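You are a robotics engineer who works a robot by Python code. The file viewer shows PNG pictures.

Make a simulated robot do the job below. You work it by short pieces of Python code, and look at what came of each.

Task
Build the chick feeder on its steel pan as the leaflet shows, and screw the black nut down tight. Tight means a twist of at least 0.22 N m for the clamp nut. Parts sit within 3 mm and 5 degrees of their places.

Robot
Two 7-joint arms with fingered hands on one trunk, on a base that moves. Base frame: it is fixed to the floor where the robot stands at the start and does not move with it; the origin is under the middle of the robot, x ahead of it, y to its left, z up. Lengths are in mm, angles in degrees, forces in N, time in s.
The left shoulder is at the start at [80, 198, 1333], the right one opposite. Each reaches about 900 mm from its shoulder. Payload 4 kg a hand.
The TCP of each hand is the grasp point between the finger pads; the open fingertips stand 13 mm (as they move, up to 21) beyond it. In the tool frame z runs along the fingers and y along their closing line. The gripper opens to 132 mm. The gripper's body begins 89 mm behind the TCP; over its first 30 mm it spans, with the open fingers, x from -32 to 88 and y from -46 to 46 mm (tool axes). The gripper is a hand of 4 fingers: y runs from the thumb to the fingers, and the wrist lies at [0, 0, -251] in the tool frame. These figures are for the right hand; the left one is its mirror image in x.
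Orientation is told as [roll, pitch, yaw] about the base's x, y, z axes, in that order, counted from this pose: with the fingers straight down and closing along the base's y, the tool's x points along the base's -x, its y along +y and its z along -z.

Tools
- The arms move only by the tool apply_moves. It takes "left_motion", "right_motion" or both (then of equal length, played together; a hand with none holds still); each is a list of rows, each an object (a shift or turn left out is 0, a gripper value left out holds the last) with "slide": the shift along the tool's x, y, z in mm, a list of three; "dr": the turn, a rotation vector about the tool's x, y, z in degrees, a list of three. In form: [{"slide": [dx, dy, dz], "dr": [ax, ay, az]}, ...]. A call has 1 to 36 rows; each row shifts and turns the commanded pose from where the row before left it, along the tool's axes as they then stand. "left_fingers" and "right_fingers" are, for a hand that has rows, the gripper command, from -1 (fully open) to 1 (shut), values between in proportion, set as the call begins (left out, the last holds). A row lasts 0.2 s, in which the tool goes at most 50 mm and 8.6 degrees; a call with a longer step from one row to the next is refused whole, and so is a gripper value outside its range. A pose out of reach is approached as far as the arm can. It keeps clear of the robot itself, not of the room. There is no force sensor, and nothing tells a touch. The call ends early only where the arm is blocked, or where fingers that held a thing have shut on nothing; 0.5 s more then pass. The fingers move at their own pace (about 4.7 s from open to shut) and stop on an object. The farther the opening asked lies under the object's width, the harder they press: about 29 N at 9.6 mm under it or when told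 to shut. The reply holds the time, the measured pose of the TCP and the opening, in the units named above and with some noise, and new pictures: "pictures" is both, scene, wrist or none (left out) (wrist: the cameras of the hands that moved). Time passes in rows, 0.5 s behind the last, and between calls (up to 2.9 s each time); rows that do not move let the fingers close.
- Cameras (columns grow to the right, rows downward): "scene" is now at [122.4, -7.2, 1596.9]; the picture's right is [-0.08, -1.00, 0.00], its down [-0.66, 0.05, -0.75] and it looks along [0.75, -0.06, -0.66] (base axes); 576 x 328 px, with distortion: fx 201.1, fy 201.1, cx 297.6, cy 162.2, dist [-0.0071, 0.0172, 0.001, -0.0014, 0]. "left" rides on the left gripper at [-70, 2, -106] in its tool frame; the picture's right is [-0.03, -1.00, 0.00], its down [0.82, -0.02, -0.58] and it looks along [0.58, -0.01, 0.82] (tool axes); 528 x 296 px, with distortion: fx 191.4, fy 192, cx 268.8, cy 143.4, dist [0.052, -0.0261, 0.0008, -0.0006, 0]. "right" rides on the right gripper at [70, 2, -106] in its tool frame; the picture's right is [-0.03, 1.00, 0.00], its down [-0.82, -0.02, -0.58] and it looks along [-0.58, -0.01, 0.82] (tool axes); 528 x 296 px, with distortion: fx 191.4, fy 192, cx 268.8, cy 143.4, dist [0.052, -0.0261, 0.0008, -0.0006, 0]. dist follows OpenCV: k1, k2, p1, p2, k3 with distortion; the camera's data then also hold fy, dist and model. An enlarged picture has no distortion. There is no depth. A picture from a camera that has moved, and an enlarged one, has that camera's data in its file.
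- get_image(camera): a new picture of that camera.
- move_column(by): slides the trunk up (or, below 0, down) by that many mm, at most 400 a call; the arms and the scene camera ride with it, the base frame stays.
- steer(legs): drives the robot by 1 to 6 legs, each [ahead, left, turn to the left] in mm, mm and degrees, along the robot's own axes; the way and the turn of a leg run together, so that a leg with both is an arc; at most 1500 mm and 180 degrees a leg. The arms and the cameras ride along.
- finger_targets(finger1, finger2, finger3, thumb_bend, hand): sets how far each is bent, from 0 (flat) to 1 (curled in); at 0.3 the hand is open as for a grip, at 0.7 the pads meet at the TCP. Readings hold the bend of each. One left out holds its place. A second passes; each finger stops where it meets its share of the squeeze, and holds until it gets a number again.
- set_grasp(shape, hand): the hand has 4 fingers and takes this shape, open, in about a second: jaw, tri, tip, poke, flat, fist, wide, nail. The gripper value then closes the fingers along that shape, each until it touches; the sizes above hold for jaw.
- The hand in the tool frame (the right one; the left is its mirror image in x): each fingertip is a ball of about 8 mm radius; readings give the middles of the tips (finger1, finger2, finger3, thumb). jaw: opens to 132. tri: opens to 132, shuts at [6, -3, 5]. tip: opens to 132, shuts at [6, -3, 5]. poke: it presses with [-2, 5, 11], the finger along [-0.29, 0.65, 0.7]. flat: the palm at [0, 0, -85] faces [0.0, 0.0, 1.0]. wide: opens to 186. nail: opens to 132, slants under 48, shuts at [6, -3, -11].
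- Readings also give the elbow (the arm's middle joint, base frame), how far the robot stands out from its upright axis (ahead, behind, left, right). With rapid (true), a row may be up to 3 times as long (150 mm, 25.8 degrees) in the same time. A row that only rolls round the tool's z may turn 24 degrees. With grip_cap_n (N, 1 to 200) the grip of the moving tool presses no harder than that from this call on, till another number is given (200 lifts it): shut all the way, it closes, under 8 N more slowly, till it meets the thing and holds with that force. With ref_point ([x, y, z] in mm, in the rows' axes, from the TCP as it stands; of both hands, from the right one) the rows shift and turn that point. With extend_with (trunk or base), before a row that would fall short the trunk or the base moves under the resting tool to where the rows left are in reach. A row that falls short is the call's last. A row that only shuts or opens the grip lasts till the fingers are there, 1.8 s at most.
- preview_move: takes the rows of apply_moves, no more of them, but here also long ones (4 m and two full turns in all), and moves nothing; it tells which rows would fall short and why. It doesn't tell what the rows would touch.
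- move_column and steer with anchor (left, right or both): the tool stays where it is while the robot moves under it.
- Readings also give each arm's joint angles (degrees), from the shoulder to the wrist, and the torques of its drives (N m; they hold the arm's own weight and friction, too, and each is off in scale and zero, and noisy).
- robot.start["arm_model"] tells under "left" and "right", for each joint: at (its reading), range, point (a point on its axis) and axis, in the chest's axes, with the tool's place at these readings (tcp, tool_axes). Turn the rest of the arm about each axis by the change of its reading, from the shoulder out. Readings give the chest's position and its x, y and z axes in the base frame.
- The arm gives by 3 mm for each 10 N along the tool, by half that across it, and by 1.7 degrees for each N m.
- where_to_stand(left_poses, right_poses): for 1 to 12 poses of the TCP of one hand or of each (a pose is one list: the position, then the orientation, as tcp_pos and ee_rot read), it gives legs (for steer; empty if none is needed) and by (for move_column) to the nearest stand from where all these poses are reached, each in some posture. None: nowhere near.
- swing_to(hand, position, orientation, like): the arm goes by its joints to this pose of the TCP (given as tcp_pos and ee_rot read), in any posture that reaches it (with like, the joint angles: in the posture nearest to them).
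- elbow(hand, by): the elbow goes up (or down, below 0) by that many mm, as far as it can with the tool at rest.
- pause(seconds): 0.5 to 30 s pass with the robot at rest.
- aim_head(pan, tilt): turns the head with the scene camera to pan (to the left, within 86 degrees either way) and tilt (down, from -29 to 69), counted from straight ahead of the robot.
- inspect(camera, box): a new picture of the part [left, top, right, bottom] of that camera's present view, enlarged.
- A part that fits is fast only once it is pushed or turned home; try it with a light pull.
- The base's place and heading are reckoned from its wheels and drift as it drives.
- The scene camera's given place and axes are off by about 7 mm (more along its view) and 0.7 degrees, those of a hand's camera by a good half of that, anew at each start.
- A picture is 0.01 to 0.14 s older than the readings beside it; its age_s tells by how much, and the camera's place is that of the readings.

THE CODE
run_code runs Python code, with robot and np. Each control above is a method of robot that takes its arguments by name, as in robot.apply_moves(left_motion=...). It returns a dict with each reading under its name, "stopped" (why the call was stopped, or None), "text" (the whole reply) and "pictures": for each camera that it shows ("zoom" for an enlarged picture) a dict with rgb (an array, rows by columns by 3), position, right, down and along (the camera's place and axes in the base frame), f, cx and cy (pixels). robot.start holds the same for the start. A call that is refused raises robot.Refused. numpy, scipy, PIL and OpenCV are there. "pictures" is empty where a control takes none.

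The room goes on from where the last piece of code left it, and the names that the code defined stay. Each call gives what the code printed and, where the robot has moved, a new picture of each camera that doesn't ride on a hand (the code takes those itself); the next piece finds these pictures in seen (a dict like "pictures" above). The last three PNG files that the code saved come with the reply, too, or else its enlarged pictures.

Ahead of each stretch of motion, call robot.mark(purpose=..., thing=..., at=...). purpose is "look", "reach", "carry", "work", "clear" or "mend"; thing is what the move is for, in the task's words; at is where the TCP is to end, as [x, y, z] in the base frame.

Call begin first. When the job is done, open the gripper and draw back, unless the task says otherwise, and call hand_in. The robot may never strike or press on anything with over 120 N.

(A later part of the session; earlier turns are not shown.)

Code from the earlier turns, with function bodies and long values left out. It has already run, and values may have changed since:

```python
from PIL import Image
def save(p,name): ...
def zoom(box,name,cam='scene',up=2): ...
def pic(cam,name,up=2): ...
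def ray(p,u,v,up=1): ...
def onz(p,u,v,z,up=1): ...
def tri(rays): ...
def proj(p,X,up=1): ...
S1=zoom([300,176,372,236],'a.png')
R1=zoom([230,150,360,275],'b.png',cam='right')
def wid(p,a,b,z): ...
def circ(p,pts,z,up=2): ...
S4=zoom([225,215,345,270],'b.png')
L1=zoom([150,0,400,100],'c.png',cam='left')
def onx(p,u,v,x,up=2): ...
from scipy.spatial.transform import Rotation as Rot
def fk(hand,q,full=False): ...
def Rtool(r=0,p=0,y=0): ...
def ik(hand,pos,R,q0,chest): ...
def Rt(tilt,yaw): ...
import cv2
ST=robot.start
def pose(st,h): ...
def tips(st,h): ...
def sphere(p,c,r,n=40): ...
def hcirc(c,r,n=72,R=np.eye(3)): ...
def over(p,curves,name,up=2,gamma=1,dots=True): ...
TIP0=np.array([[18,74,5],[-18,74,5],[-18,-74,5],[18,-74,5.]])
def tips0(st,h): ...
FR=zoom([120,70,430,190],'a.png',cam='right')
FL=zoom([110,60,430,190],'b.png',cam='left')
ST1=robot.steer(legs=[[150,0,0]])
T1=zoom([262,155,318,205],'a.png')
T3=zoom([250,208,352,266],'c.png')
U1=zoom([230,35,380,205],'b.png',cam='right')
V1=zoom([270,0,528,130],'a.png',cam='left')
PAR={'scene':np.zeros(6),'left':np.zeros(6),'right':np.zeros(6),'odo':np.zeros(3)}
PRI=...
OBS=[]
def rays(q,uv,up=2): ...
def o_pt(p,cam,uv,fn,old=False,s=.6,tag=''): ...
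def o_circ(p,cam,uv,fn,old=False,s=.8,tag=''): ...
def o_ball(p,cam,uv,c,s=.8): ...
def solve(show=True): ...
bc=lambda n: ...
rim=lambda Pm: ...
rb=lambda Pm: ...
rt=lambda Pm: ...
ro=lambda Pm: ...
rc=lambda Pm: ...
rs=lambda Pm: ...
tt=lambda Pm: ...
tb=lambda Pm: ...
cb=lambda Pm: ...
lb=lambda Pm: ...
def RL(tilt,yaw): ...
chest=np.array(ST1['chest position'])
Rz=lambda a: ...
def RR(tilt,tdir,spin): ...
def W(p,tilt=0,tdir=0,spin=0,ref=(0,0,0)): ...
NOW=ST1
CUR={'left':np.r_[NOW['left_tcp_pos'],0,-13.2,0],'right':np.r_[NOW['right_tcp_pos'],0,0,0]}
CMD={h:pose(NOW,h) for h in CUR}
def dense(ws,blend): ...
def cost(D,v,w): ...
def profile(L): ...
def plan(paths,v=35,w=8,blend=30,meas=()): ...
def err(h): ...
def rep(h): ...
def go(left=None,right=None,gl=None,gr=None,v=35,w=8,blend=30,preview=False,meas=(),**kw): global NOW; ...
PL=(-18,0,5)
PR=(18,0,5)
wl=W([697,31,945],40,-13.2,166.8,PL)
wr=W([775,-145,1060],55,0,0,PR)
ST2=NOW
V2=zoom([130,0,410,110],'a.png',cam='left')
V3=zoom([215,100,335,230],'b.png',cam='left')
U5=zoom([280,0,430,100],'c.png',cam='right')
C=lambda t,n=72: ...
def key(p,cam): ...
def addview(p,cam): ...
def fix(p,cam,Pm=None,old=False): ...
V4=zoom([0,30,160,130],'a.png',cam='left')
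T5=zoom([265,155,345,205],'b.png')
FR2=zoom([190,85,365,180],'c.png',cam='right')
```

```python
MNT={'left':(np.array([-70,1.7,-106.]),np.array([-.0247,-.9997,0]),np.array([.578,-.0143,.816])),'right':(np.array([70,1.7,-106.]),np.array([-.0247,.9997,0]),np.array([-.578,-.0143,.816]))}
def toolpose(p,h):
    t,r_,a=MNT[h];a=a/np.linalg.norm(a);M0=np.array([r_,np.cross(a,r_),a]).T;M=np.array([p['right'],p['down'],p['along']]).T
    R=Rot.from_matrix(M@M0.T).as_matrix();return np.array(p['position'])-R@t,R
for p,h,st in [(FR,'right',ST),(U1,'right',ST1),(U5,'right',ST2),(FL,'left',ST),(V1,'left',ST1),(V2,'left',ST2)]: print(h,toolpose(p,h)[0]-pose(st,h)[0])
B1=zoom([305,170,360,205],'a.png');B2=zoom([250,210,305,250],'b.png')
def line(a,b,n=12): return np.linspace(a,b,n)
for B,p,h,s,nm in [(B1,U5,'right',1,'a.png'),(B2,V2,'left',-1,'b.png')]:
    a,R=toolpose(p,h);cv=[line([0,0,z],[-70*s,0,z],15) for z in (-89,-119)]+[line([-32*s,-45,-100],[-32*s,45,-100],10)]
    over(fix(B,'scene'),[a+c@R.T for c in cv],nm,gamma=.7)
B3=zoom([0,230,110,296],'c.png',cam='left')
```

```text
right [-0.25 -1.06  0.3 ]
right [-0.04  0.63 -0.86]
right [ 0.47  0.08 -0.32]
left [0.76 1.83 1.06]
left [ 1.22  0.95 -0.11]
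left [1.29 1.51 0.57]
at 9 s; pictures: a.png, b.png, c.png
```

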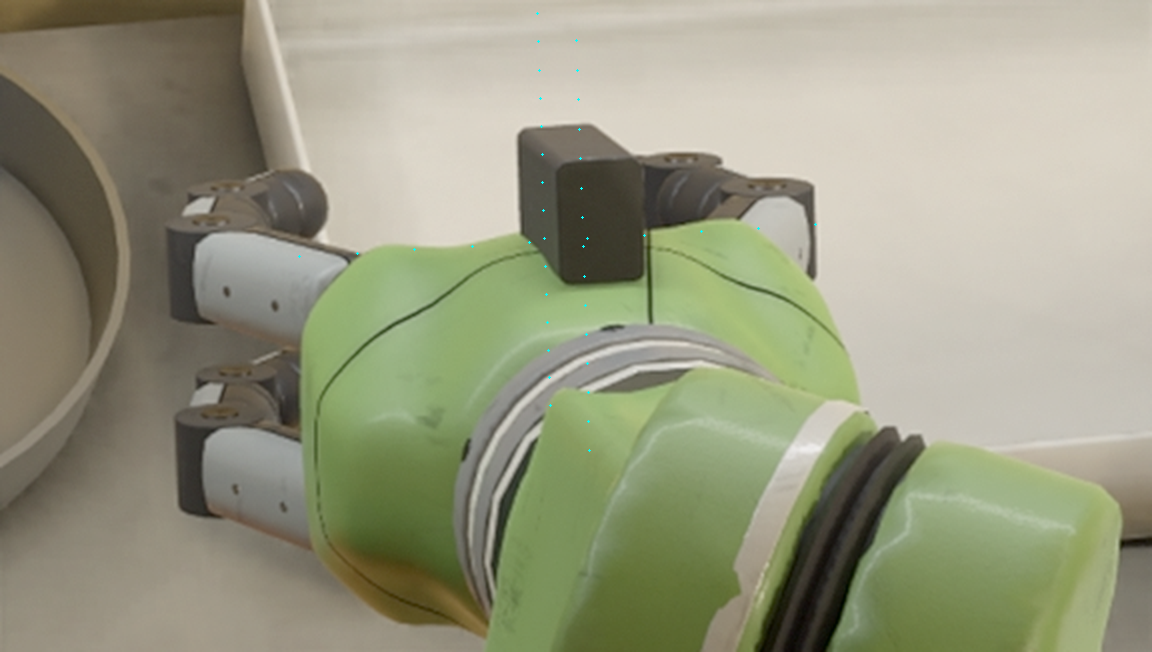

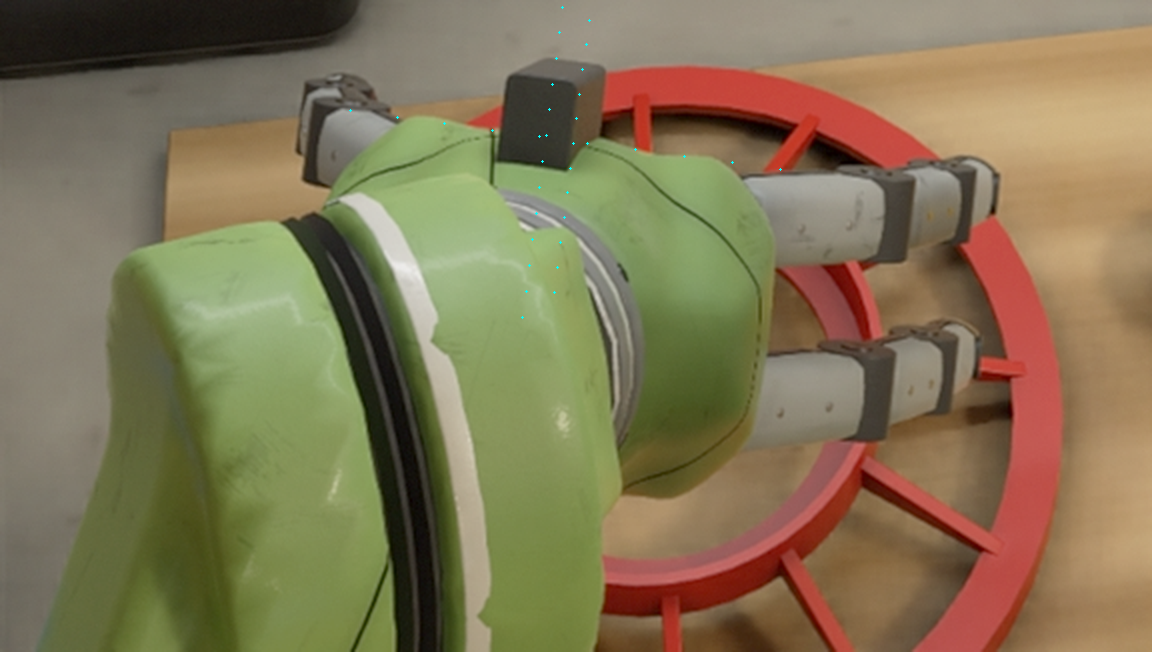

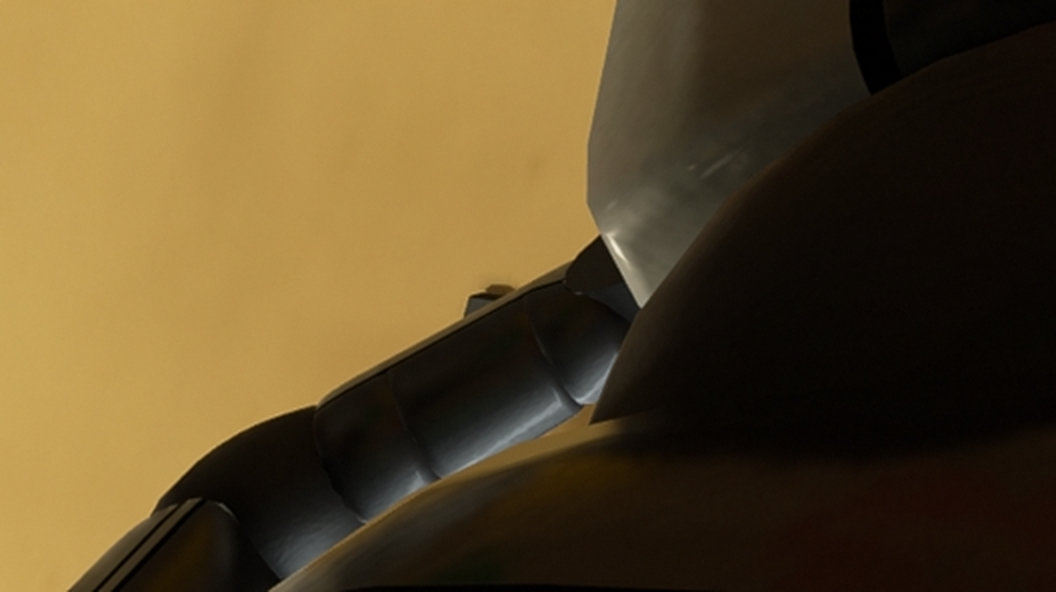

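```python
del OBS[:16]
def tipsP(p,h,y=74):
    a,R=toolpose(p,h);T=TIP0.copy();T[:,1]*=y/74;return a+T@R.T
t=tipsP(FR,'right')
for i,uv in {3:[(120,181),(150,190),(166,208),(171,230)],2:[(185,344),(210,351),(223,372)],0:[(925,159),(895,169),(877,190),(873,207)],1:[(865,327),(840,335),(823,362)]}.items(): o_ball(FR,'right',uv,t[i])
for i,uv in {1:(1018,344),0:(1042,459)}.items(): o_pt(S4,'scene',uv,lambda Pm,c=t[i]:c,s=1,tag='tip')
t=tipsP(FL,'left')
for i,uv in {1:[(95,151),(130,160),(152,180),(159,200)],0:[(165,329),(195,340),(209,365)],2:[(940,177),(905,188),(884,218)],3:[(868,346),(840,355),(824,382)]}.items(): o_ball(FL,'left',uv,t[i])
for i,uv in {2:(331,357),3:(323,472)}.items(): o_pt(S4,'scene',uv,lambda Pm,c=t[i]:c,s=1,tag='tip')
for h,p,i,uv in [('right',U1,1,(915,406)),('right',U1,0,(942,539)),('left',V1,2,(106,419)),('left',V1,3,(100,553))]: o_pt(T3,'scene',uv,lambda Pm,c=tipsP(p,h)[i]:c,s=1,tag='tip')
t=tipsP(FR2,'right',30)
for i,uv in {3:[(250,83),(286,150),(262,203)],2:[(295,366),(323,418),(303,461)],0:[(742,75),(713,133),(742,188)],1:[(712,360),(686,410),(715,462)]}.items(): o_ball(FR2,'right',uv,t[i])
o_pt(B1,'scene',(293,205),lambda Pm,c=t[1]:c,s=1,tag='tip')
o_pt(V4,'left',(822,298),'nut');o_pt(V4,'left',(391,517),'cone')
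addview(T5,'scene');o_pt(T5,'scene',(360,59),rt,tag='rt');o_pt(T5,'scene',(378,420),rb,tag='rb')
solve()
q=fix(V4,'left')
def zat(q,uv,c,r=0):
    o,d=rays(q,uv);d=d[0];t=((np.array(c[:2])-o[:2])@d[:2])/(d[:2]@d[:2]);return o+t*d
print('cone knob base',zat(q,(330,398),PAR['cone']),zat(q,(509,443),PAR['cone']),'nut low',zat(q,(717,168),PAR['nut']),zat(q,(955,262),PAR['nut']))
wl=W([*PAR['ring'],895],46,-13.2,166.8,PL);_=go(left=[wl],preview=True,meas=('left',));print(ik('left',wl[:3],RR(*wl[3:]),np.array(NOW['left_joint angles']),chest))
```

```text
scene [-4.6  -7.94  8.05 -0.27 -0.07  0.59] +- [1.4  1.52 1.27 0.12 0.11 0.1 ]
left [ 0.04  4.63  4.14  0.02  0.11 -0.25] +- [0.54 0.56 0.6  0.17 0.14 0.12]
right [-3.06  1.53 -2.9  -0.13  0.06  0.22] +- [0.43 0.41 0.69 0.13 0.14 0.1 ]
odo [-1.05  0.46  0.07] +- [0.69 1.02 0.09]
rb [7.7] +- [0.22]
lid [ 587.08 -158.51  894.23] +- [0.66 0.51 1.01]
cone [ 732.84 -219.33  922.7 ] +- [0.94 0.61 0.95]
nut [ 730.23 -124.12  888.47] +- [0.86 0.53 0.99]
bz [868.09] +- [0.98]
bFL [505.76 149.42] +- [0.63 0.61]
bBL [804.93 160.49] +- [1.11 0.79]
bBR [ 824.92 -360.48] +- [1.55 1.12]
pan [975.69 -14.11] +- [1.43 0.64]
panz [ 862.97  890.86 1050.28   95.21] +- [1.29 1.17 0.99 0.33]
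ring [705.85  29.01] +- [0.68 0.44]
ringz [879.41 100.35 902.19  56.27 890.12  44.02] +- [0.96 0.38 1.01 0.3  1.21 0.36]
tube [ 591.97 -294.85  978.59   51.37] +- [0.88 0.83 0.88 0.39]
coner [869.01  51.9 ] +- [1.16 0.37]
lidr [878.51  56.13] +- [1.11 0.31]
leafTL [ 793.75 -393.76 1125.2 ] +- [4.25 2.92 3.62]
leafTR [ 821.81 -818.3  1124.19] +- [ 9.09 13.16  8.3 ]
r_342_-203_1094 [ 0.13 -0.37  0.26  0.04  0.03  0.01] +- [0.53 0.54 0.53 0.09 0.1  0.09]
r_492_-201_1142 [-0.36  0.28 -0.06 -0.09 -0.04  0.03] +- [0.52 0.49 0.5  0.09 0.09 0.09]
r_652_-143_1082 [-0.12 -0.1  -0.1   0.03 -0.02  0.  ] +- [0.55 0.57 0.57 0.1  0.11 0.11]
l_498_172_1093 [ 0.11 -0.14 -0.13  0.03  0.02  0.01] +- [0.54 0.57 0.58 0.11 0.12 0.12]
l_649_173_1141 [-0.24  0.27  0.19 -0.08 -0.06 -0.02] +- [0.55 0.55 0.57 0.11 0.1  0.11]
l_587_56_998 [-0.25  0.06 -0.32  0.04  0.01 -0.03] +- [0.5  0.51 0.55 0.11 0.1  0.1 ]
s_122_-7_1597 [ 0.03 -0.12  0.02  0.02  0.   -0.04] +- [0.35 0.35 0.34 0.05 0.05 0.07]
s_274_-7_1644 [-0.04  0.03  0.   -0.    0.    0.04] +- [0.35 0.35 0.34 0.05 0.05 0.07]
s_272_-8_1642 [-0.01  0.05 -0.01 -0.02 -0.01  0.01] +- [0.35 0.35 0.36 0.05 0.05 0.07]
[('scene rim', 1.3), ('left ro', 1.7), ('right tb', 1.1), ('left ro2', 2.5), ('scene tip', 1.2), ('scene tip', 1.4)]
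cone knob base [ 722.21 -224.29  903.09] [ 743.71 -213.18  902.86] nut low [ 715.35 -133.85  871.85] [ 743.97 -111.59  873.66]
rows [4] every row is in reach
left fingertips at the last pose, as now bent (base frame): [[689.0, -43.0, 896.0], [714.0, -48.0, 922.0], [747.0, 96.0, 922.0], [723.0, 101.0, 896.0]]
(array([-22.76,  -9.33,  15.84,  96.44, 153.33,  67.71,  82.51]), np.float64(0.0012847190286349474))
at 9 s; pictures: scene
```

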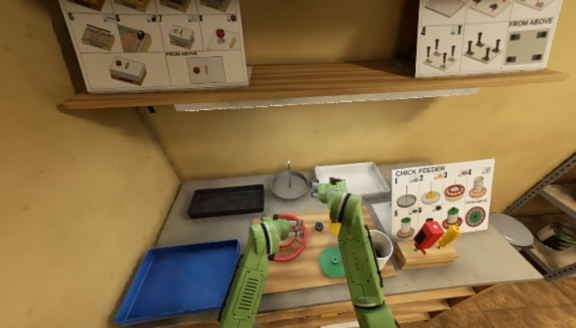

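```python
def sync(h,p=None):
    p=p or robot.get_image(camera=h)['pictures'][h]
    a,R=toolpose(p,h);print('sync',h,a-CMD[h][0],np.degrees(Rot.from_matrix(R@CMD[h][1].T).as_rotvec()));CMD[h]=(a,R);CUR[h][:3]=a
sync('left');sync('right')
wl=W([*PAR['ring'],896],46,-13.2,166.8,PL)
robot.mark(purpose='reach',thing='red ring of the chick feeder',at=wl[:3].round().tolist())
go(left=[wl],v=14)
V5=zoom([110,40,430,170],'a.png',cam='left');a,R=toolpose(V5,'left');print(a-CMD['left'][0],a+R@PL)
q=fix(V5,'left');over(q,[C(f(PAR)) for f in (ro,rc,rs)],'a.png')
```

```text
sync left [-1.5   1.33  1.07] [ 0.27  0.   -0.29]
sync right [-1.96 -0.42  0.96] [ 0.03 -0.02 -0.24]
t 10.6 stopped None chest [150.6, -0.7, 1377.9]
left pos [713.7, 25.2, 913.8] err [-0.82 -1.78  1.38] [ 0.04 -0.11  0.17] gap 132.0 
   q [-23.3, -9.1, 15.8, 97.2, 152.5, 68.5, 82.8] tq [-0.36, 8.02, 9.13, 8.29, -0.24, -0.68, 0.08] 
   tips [[-18.7, 74.6, 4.7], [17.9, 73.3, 4.6], [18.1, -73.6, 4.9], [-17.5, -74.7, 5.3]]
[-0.63 -1.13  0.66] [705.26  27.82 896.62]
at 11 s; pictures: scene, a.png
```

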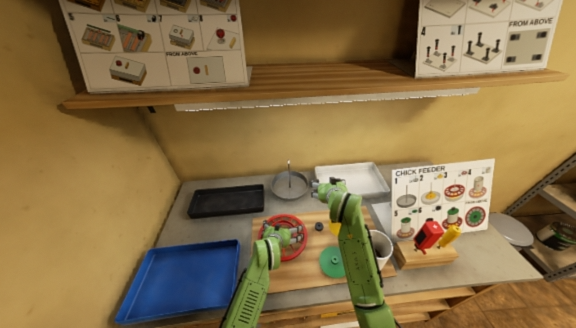

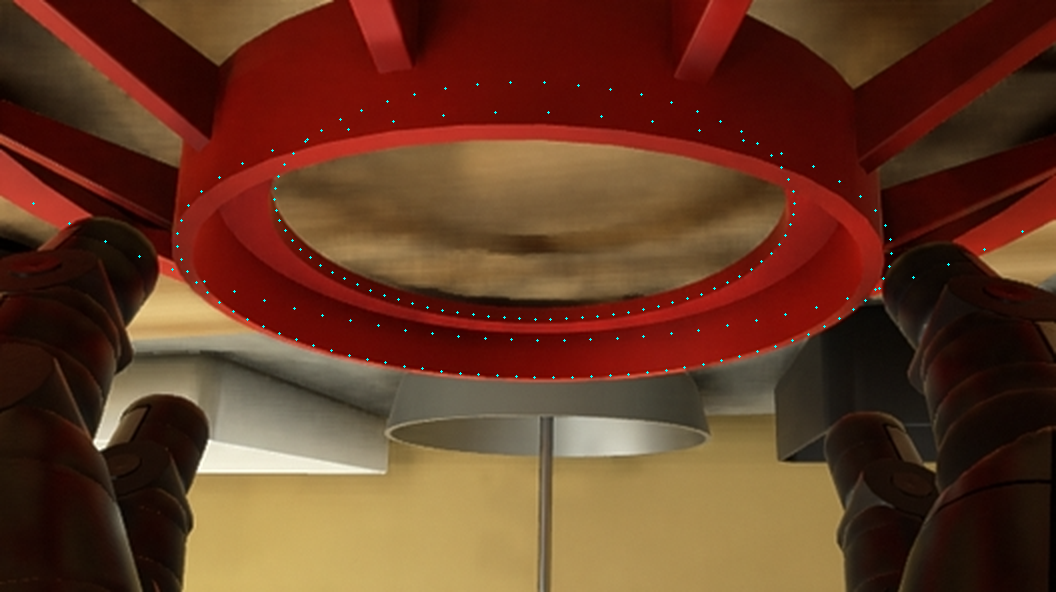

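```python
def grip(gl=None,gr=None,n=1,**kw):
    global NOW
    a={}
    for h,g in (('left',gl),('right',gr)):
        if g is not None: a[h+'_motion']=[{'slide':[0,0,0]}]*n;a[h+'_fingers']=float(np.clip(1-g/66,-1,1))
    NOW=robot.apply_moves(**a,**kw);print('t',NOW['time'],'stopped',NOW['stopped'])
    for h,g in (('left',gl),('right',gr)):
        if g is not None: rep(h);print('   bend',NOW[h+'_bend'])
grip(gl=101)
V6=zoom([110,40,430,170],'a.png',cam='left');a,R=toolpose(V6,'left');print(a-CMD['left'][0],a+R@PL)
q=fix(V6,'left');over(q,[C(f(PAR)) for f in (ro,rc,rs)],'a.png',gamma=.7)
```

```text
t 11.9 stopped None
left pos [713.5, 25.4, 913.4] err [-1.02 -1.58  0.98] [ 0.18 -0.14  0.32] gap 69.6 
   q [-23.3, -9.1, 15.8, 97.2, 152.4, 68.6, 82.8] tq [0.0, 8.68, 9.39, 7.81, -0.11, -0.77, 0.13] 
   tips [[-17.7, 61.3, 5.6], [18.3, 15.0, 2.0], [17.8, -14.6, 1.6], [-17.7, -58.6, 5.1]]
   bend [0.37, 0.67, 0.67, 0.42]
[-0.75 -0.86  0.29] [705.13  28.11 896.27]
at 12 s; pictures: scene, a.png
```

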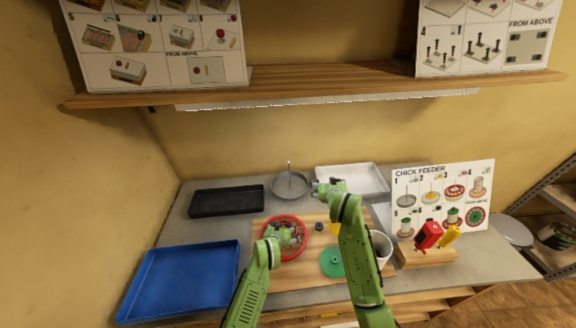

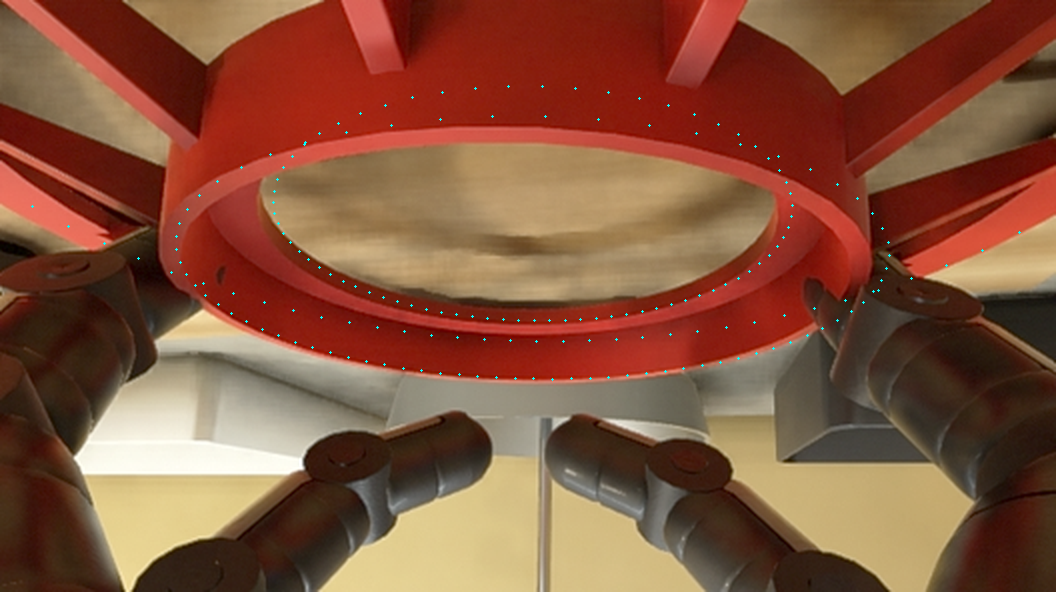

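```python
wl=W([704,34,940],46,-13.2,166.8,PL)
robot.mark(purpose='carry',thing='red ring of the chick feeder',at=W([680,250,1010],46,-13.2,166.8,PL)[:3].round().tolist())
go(left=[wl],v=14,grip_cap_n=20)
def ringcv(c,R=np.eye(3)):
    return [hcirc(c+R@[0,0,PAR['ringz'][i]-896.3],PAR['ringz'][i+1],72,R) for i in (0,2,4)]
V7=zoom([110,40,430,170],'a.png',cam='left');a,R=toolpose(V7,'left');print(a-CMD['left'][0],a+R@PL)
over(fix(V7,'left'),ringcv(a+R@PL),'a.png',gamma=.7)
T6=zoom([240,195,335,270],'b.png');over(fix(T6,'scene'),ringcv(a+R@PL),'b.png')
```

```text
t 13.4 stopped None chest [150.7, -0.7, 1377.9]
left pos [711.3, 30.3, 956.6] err [-1.37 -1.67  0.18] [ 0.02 -0.21  0.17] gap 91.3 
   q [-22.4, -10.6, 20.2, 102.0, 150.6, 77.7, 77.6] tq [-0.19, 8.97, 10.03, 7.82, -0.29, -0.82, 0.1] 
   tips [[-17.8, 61.9, 4.2], [17.4, 48.9, 5.4], [17.5, -49.5, 6.1], [-18.0, -59.7, 4.3]]
[0.31 0.43 1.26] [704.33  34.39 941.24]
at 13 s; pictures: scene, a.png, b.png
```

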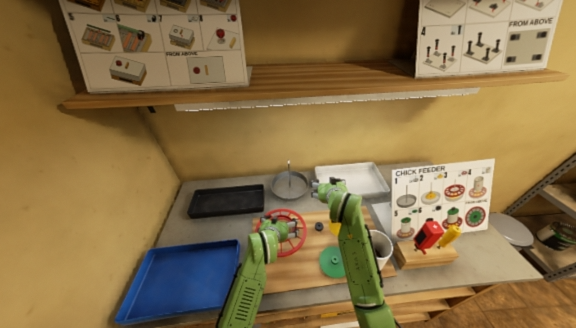

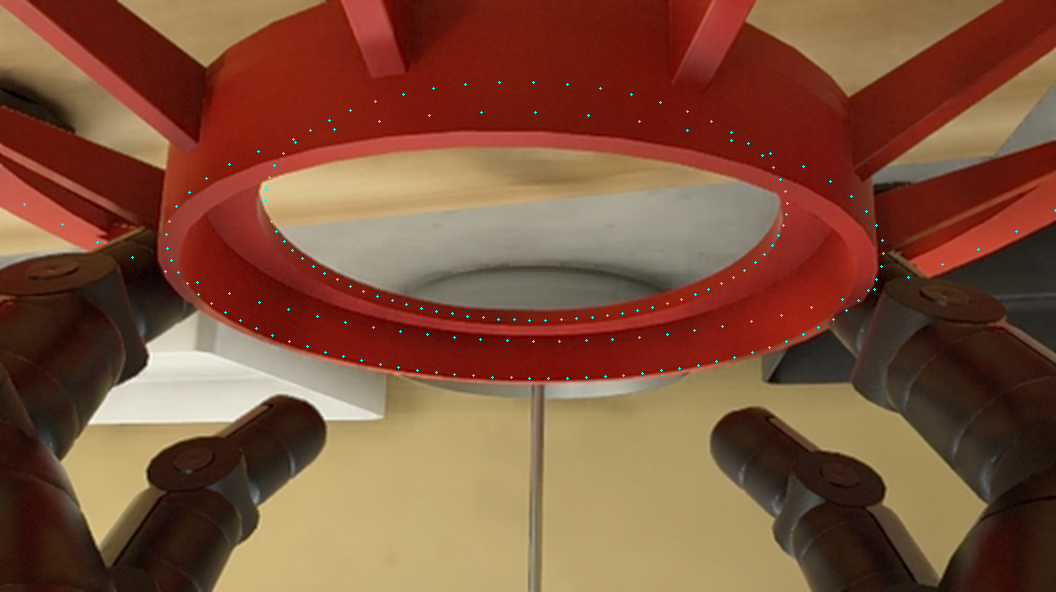

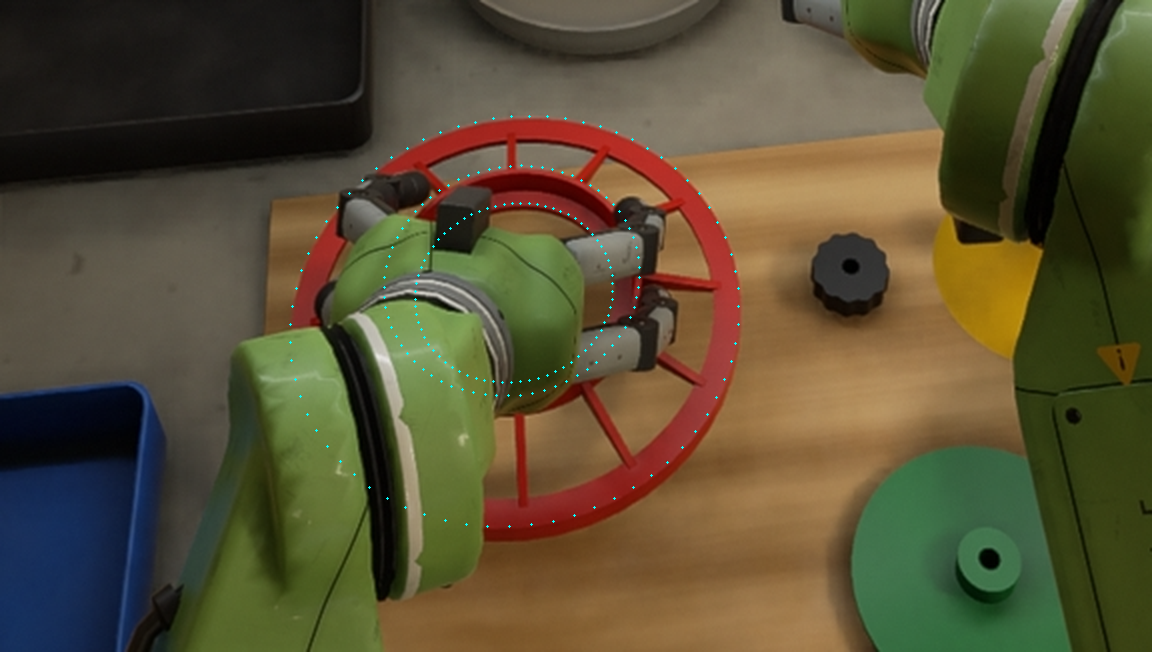

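```python
wl=W([690,270,1010],46,8,188,PL); wr=W([975.7-38,-14.1,1030],55,0,0,PR)
_=go(left=[wl],right=[wr],preview=True,v=25)
robot.mark(purpose='reach',thing='steel pan',at=wr[:3].round().tolist())
go(left=[wl],right=[wr],v=25)
U6=zoom([170,0,380,200],'a.png',cam='right');a,R=toolpose(U6,'right');print(a-CMD['right'][0],a+R@PR)
over(fix(U6,'right'),[line(rb(PAR),rt(PAR),20)],'a.png')
T7=zoom([262,150,325,210],'b.png');q=fix(T7,'scene');over(q,[line(rb(PAR),rt(PAR),20)]+[sphere(q,c,8,20) for c in tipsP(U6,'right',30)],'b.png')
pl3=pic('left','c.png')
```

```text
rows [12, 12] every row is in reach
left fingertips at the last pose, as now bent (base frame): [[695.0, 208.0, 1011.0], [720.0, 224.0, 1035.0], [706.0, 321.0, 1035.0], [678.0, 328.0, 1011.0]]
right fingertips at the last pose, as now bent (base frame): [[937.0, 17.0, 1031.0], [958.0, 17.0, 1061.0], [958.0, -43.0, 1061.0], [938.0, -44.0, 1031.0]]
t 17.0 stopped None chest [151.3, -0.3, 1378.1]
left pos [697.5, 269.5, 1026.9] err [-1.32 -1.74  0.48] [-0.14 -0.02  0.36] gap 91.9 
   q [9.0, -17.5, 28.9, 112.9, 152.7, 93.4, 61.5] tq [0.16, 7.04, 9.81, 7.81, 0.03, -0.7, 0.06] 
   tips [[-17.8, 61.9, 4.2], [18.1, 50.5, 5.5], [18.0, -51.2, 5.7], [-18.0, -59.7, 4.3]]
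right pos [944.9, -14.5, 1049.0] err [ 0.97 -0.4   1.39] [-0.06  0.1   0.32] gap 46.2 
   q [-19.6, 30.9, 16.6, 58.0, 143.2, 63.0, 96.4] tq [0.01, 26.29, 9.71, 6.37, -0.41, -0.72, 0.03] 
   tips [[17.9, 31.2, 4.6], [-18.1, 29.5, 4.9], [-17.7, -29.7, 5.2], [18.6, -31.1, 5.2]]
[ 0.15 -0.41  1.81] [ 937.8   -14.52 1031.82]
at 17 s; pictures: scene, a.png, b.png, c.png
```

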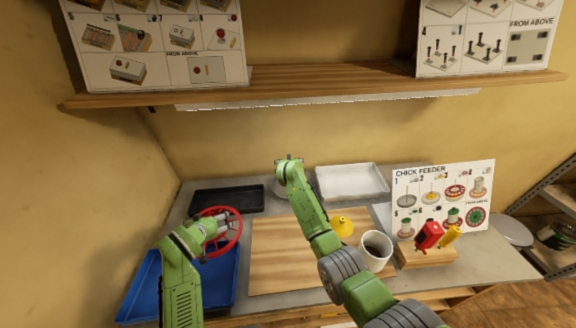

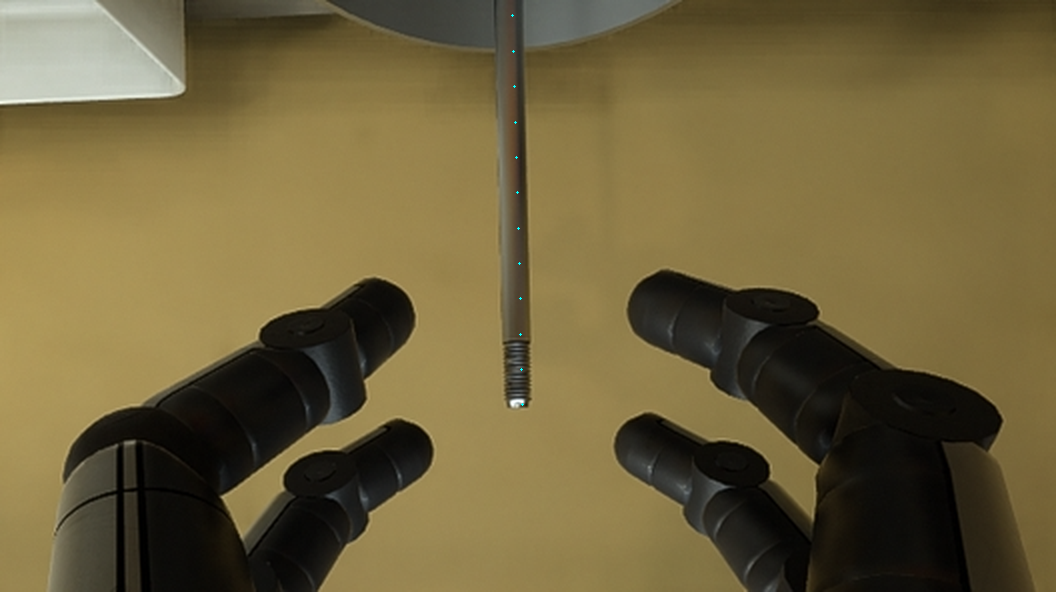

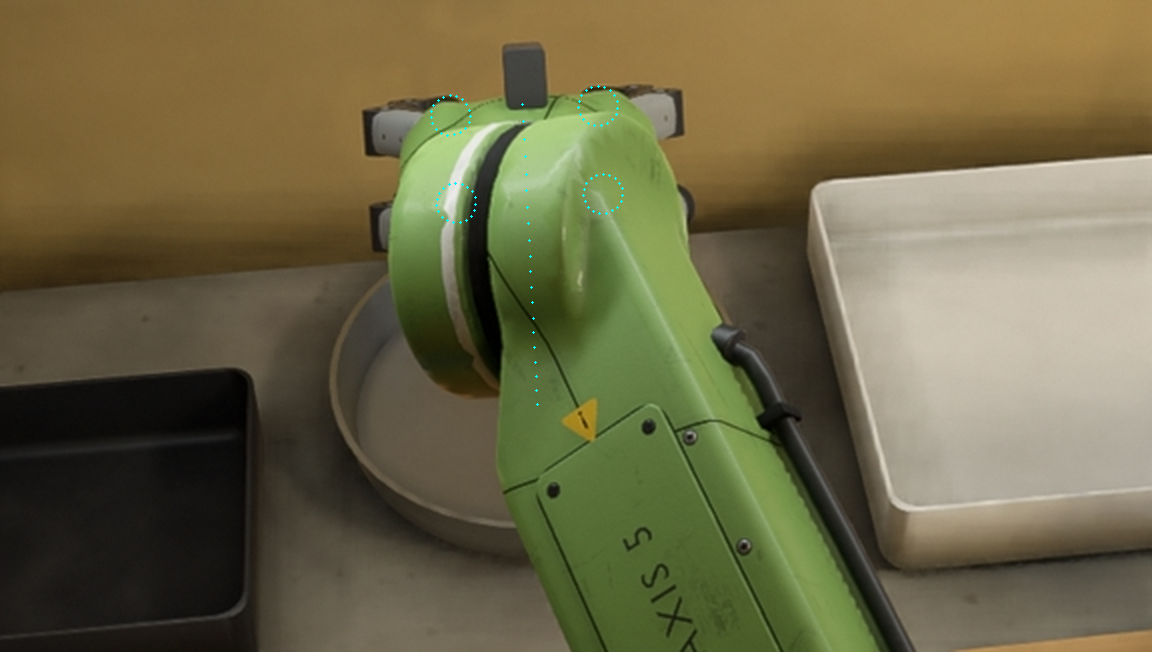

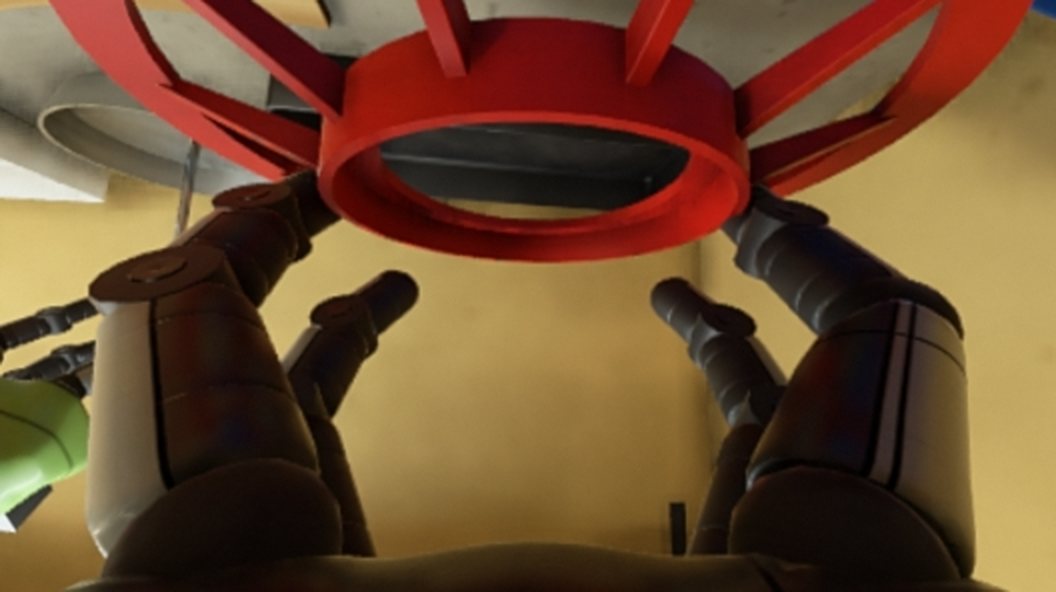

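```python
V8=zoom([10,30,130,120],'a.png',cam='left');q=fix(V8,'left');over(q,[C(rim(PAR),40),line(rb(PAR),rt(PAR),20)],'a.png')
U7=zoom([250,95,300,145],'b.png',cam='right');q=fix(U7,'right');print(proj(q,[rt(PAR),rt(PAR)+[0,4,-10]],2))
```

```text
[[506.   498.42]
 [558.92 355.81]]
at 17 s; pictures: a.png, b.png
```

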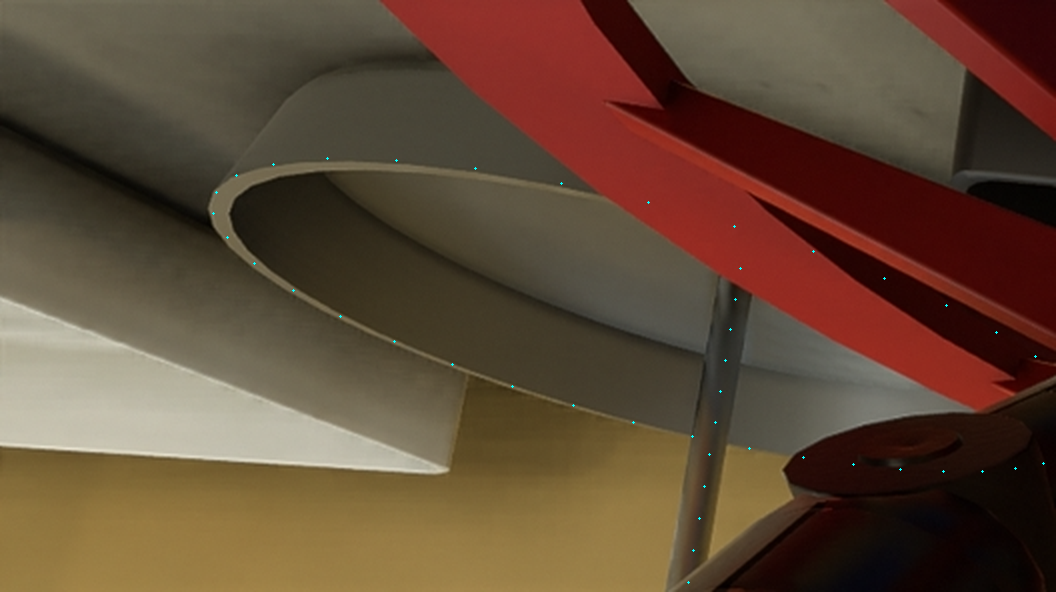

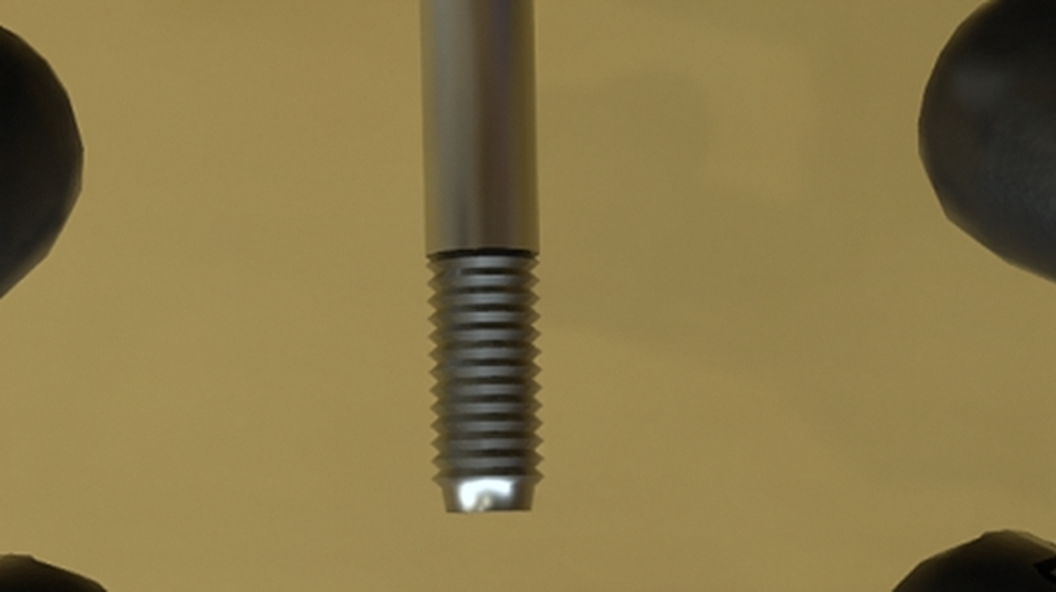

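```python
addview(U7,'right');addview(V8,'left')
o_pt(U7,'right',(489,512),rt,tag='rt3',s=.4)
o_circ(V8,'left',[(208,210),(330,161),(560,184),(290,294),(450,368),(635,427)],rim,tag='rim3')
def o_line(p,cam,uv,fn,s=.5,tag='line'):
    def f(Pm):
        q=fix(p,cam,Pm);o,d=rays(q,uv);c=np.array(fn(Pm))[:2]-o[:2];return (c[0]*d[:,1]-c[1]*d[:,0])/np.linalg.norm(d[:,:2],axis=1)/s
    OBS.append((cam+' '+tag,f,s))
o_line(V8,'left',[(733,300),(691,550)],rb)
solve(False);print(PAR['pan'],PAR['panz'],PAR['right'],PAR['left'],PAR['scene'])
PROD=(18,0,4)
wr=W([*PAR['pan'],1014],55,0,0,PROD)
robot.mark(purpose='reach',thing='steel pan',at=wr[:3].round().tolist())
go(right=[wr],v=12,gr=24)
U8=zoom([190,40,360,190],'a.png',cam='right');a,R=toolpose(U8,'right');print(a-CMD['right'][0],a+R@PROD)
grip(gr=0,grip_cap_n=200)
U9=zoom([190,40,360,190],'b.png',cam='right');over(U9,[],'b.png',gamma=.6)
```

```text
[975.18 -14.55] [ 863.55  891.4  1050.79   95.15] [-2.98  1.46 -3.06 -0.15  0.04  0.24] [ 0.    4.71  4.1   0.03  0.1  -0.21] [-4.98 -7.91  8.08 -0.27 -0.02  0.61]
t 18.7 stopped None chest [151.7, -0.2, 1378.1]
right pos [982.0, -15.0, 1031.4] err [-0.22 -0.45  0.36] [-0.06  0.1   0.32] gap 23.6 
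   q [-18.3, 42.5, 8.8, 45.5, 145.0, 52.6, 102.0] tq [0.09, 28.42, 10.37, 6.65, -0.3, -0.65, 0.01] 
   tips [[18.3, 20.3, 4.7], [-18.1, 20.5, 4.9], [-18.4, -20.6, 6.8], [17.4, -20.2, 4.9]]
[-1.15 -0.3   0.57] [ 973.99  -14.88 1014.59]
t 20.6 stopped None
right pos [981.5, -14.8, 1031.8] err [-0.72 -0.25  0.76] [-0.06 -0.    0.42] gap 1.0 
   q [-18.3, 42.4, 8.9, 45.6, 145.0, 52.6, 102.0] tq [0.29, 29.49, 9.84, 6.46, -0.33, -0.85, 0.05] 
   tips [[17.9, 3.9, 1.7], [-17.9, 5.6, 4.2], [-18.1, -2.7, 4.2], [17.9, -5.1, 2.7]]
   bend [0.72, 0.71, 0.72, 0.7]
at 21 s; pictures: scene, a.png, b.png
```

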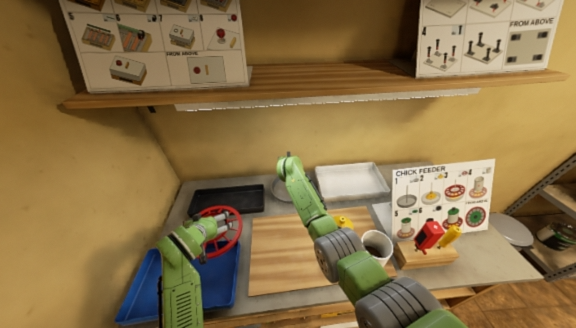

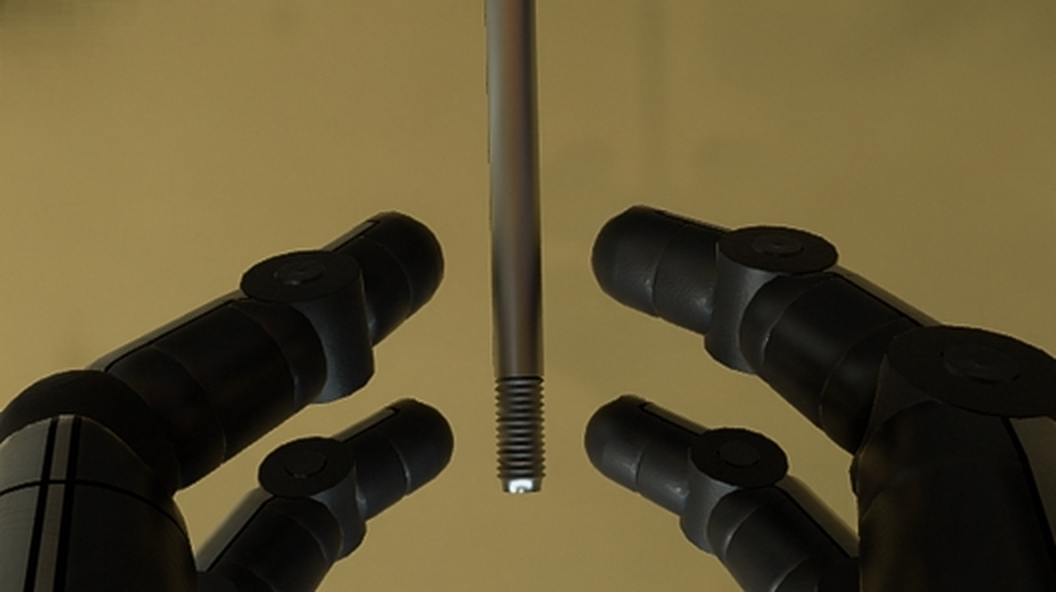

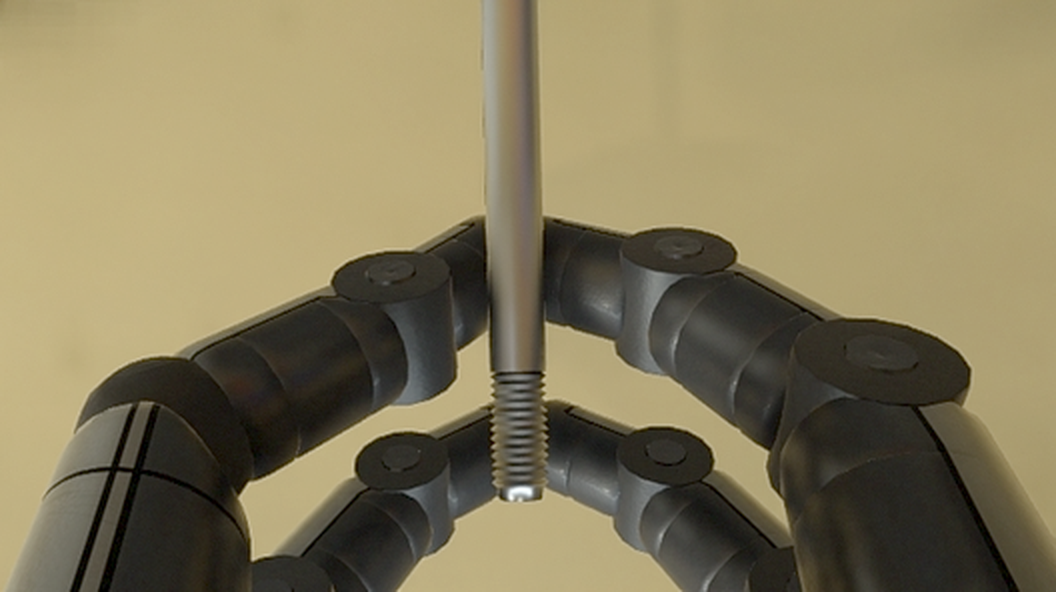

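```python
for U,uv in ((U8,(521,491)),(U9,(520,500))):
    q=fix(U,'right');print(U['f'],q['position'],'dist by width',8*U['f']*2/np.array([48,55]),onz(q,*uv,1050.8,2),onx(q,*uv,975.2),onx(q,*uv,961))
V9=zoom([10,30,130,120],'a.png',cam='left');q=fix(V9,'left');over(q,[C(rim(PAR),40),line(rb(PAR),rt(PAR),20)],'a.png')
T8=zoom([262,150,325,210],'b.png');q=fix(T8,'scene');over(q,[C(rim(PAR),40)],'b.png')
U10=zoom([240,85,300,135],'c.png',cam='right');over(U10,[],'c.png',gamma=.55)
```

```text
382.8 [ 851.01  -16.78 1036.79] dist by width [127.6  111.36] [ 973.17  -15.42 1050.8 ] [ 975.2   -15.4  1051.03] [ 961.    -15.56 1049.4 ]
382.8 [ 850.51  -16.58 1037.08] dist by width [127.6  111.36] [ 958.46  -15.52 1050.8 ] [ 975.2   -15.36 1052.93] [ 961.    -15.5  1051.12]
at 21 s; pictures: a.png, b.png, c.png
```

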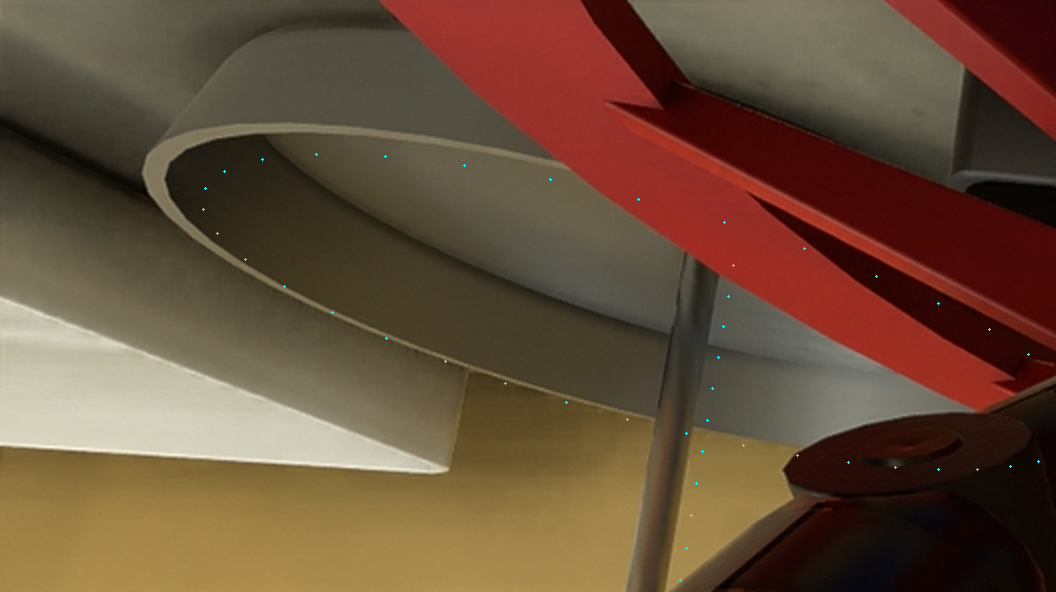

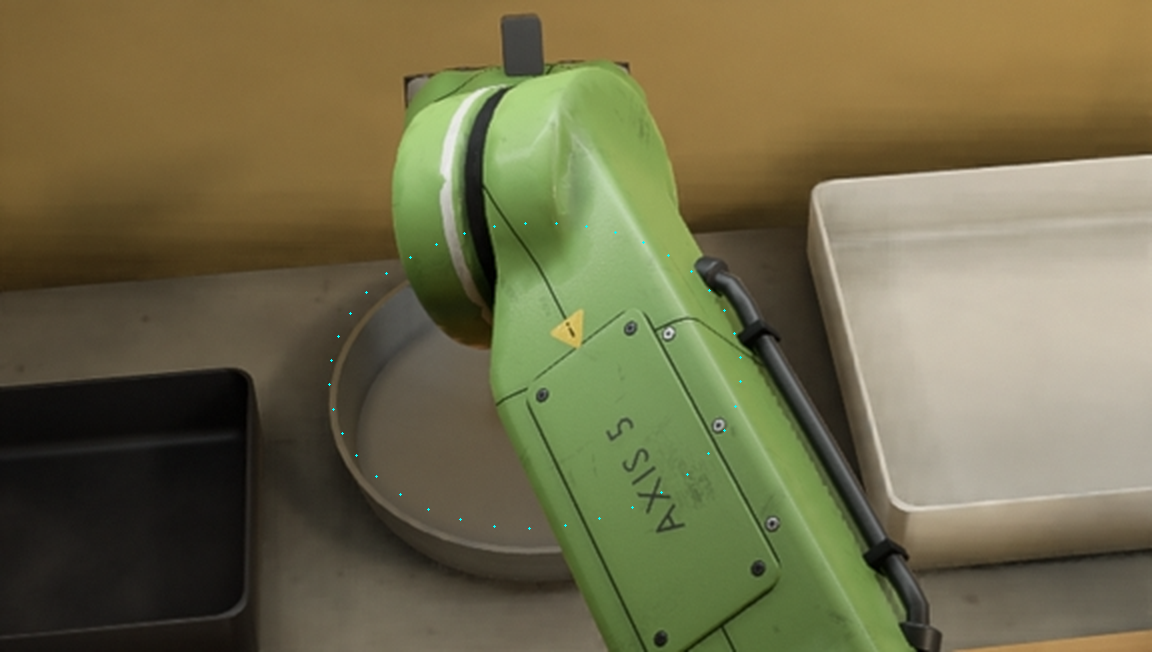

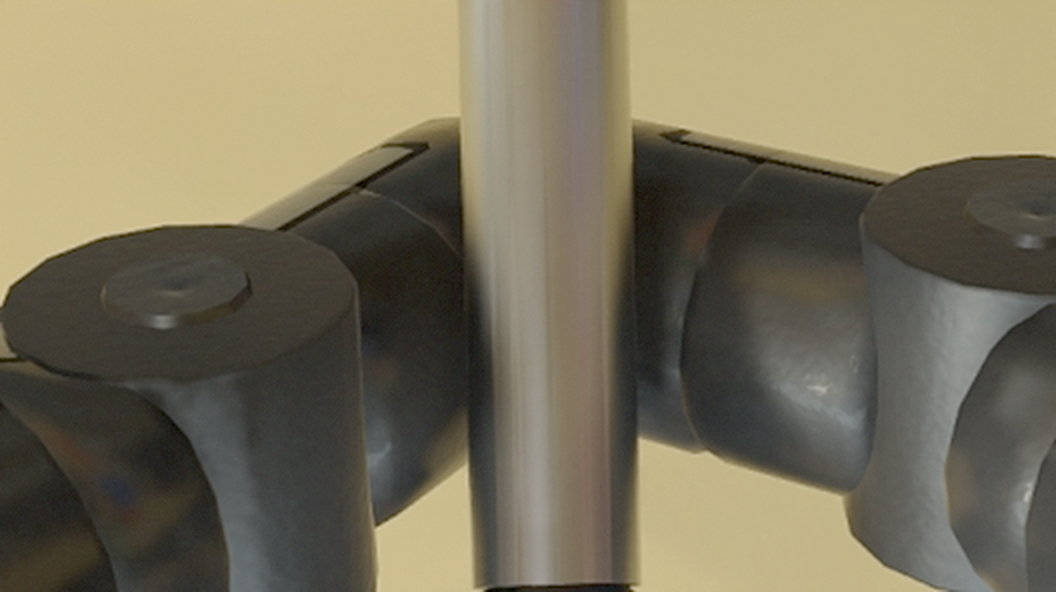

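```python
V10=zoom([110,40,430,170],'a.png',cam='left')
A=np.asarray(V7['rgb']).astype(float);B=np.asarray(V10['rgb']).astype(float)
im=np.vstack([A,B]);Image.fromarray((255*(im/255)**.7).astype(np.uint8)).resize((1056,1184),Image.LANCZOS).save('a.png')
print(NOW['left_fingertips'])
q=fix(V9,'left');print(circ(q,[(143,172),(280,123),(550,158),(250,279),(420,354),(640,420)],891.4))
q=fix(T8,'scene');print(circ(q,[(329,400),(365,480),(450,540),(540,554),(380,300)],891.4))
q=fix(T5,'scene')
for z in (856,858,860,862):print(z,'outer bottom',onz(q,378,604,z,2),'inner floor',circ(q,[(163,430),(250,300),(400,268),(560,345),(594,410)],z+3.5))
```

```text
[[-17.8, 61.9, 4.2], [18.1, 50.5, 5.5], [18.0, -51.2, 5.7], [-18.0, -59.7, 4.3]]
(array([966.88, -15.38]), np.float64(98.04083623183537), np.float64(0.5155676418089978))
(array([963.  , -17.51]), np.float64(96.76050747976845), np.float64(0.9000052436432185))
856 outer bottom [891.16  -9.68 856.  ] inner floor (array([978.72, -14.08]), np.float64(84.99978670589742), np.float64(0.9825300351557369))
858 outer bottom [889.62  -9.66 858.  ] inner floor (array([976.95, -14.05]), np.float64(84.78270398520954), np.float64(0.9800207312920473))
860 outer bottom [888.07  -9.65 860.  ] inner floor (array([975.17, -14.03]), np.float64(84.56562126451418), np.float64(0.9775114274283185))
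862 outer bottom [886.53  -9.63 862.  ] inner floor (array([973.39, -14.  ]), np.float64(84.34853854382898), np.float64(0.9750021235645697))
at 21 s; pictures: a.png
```

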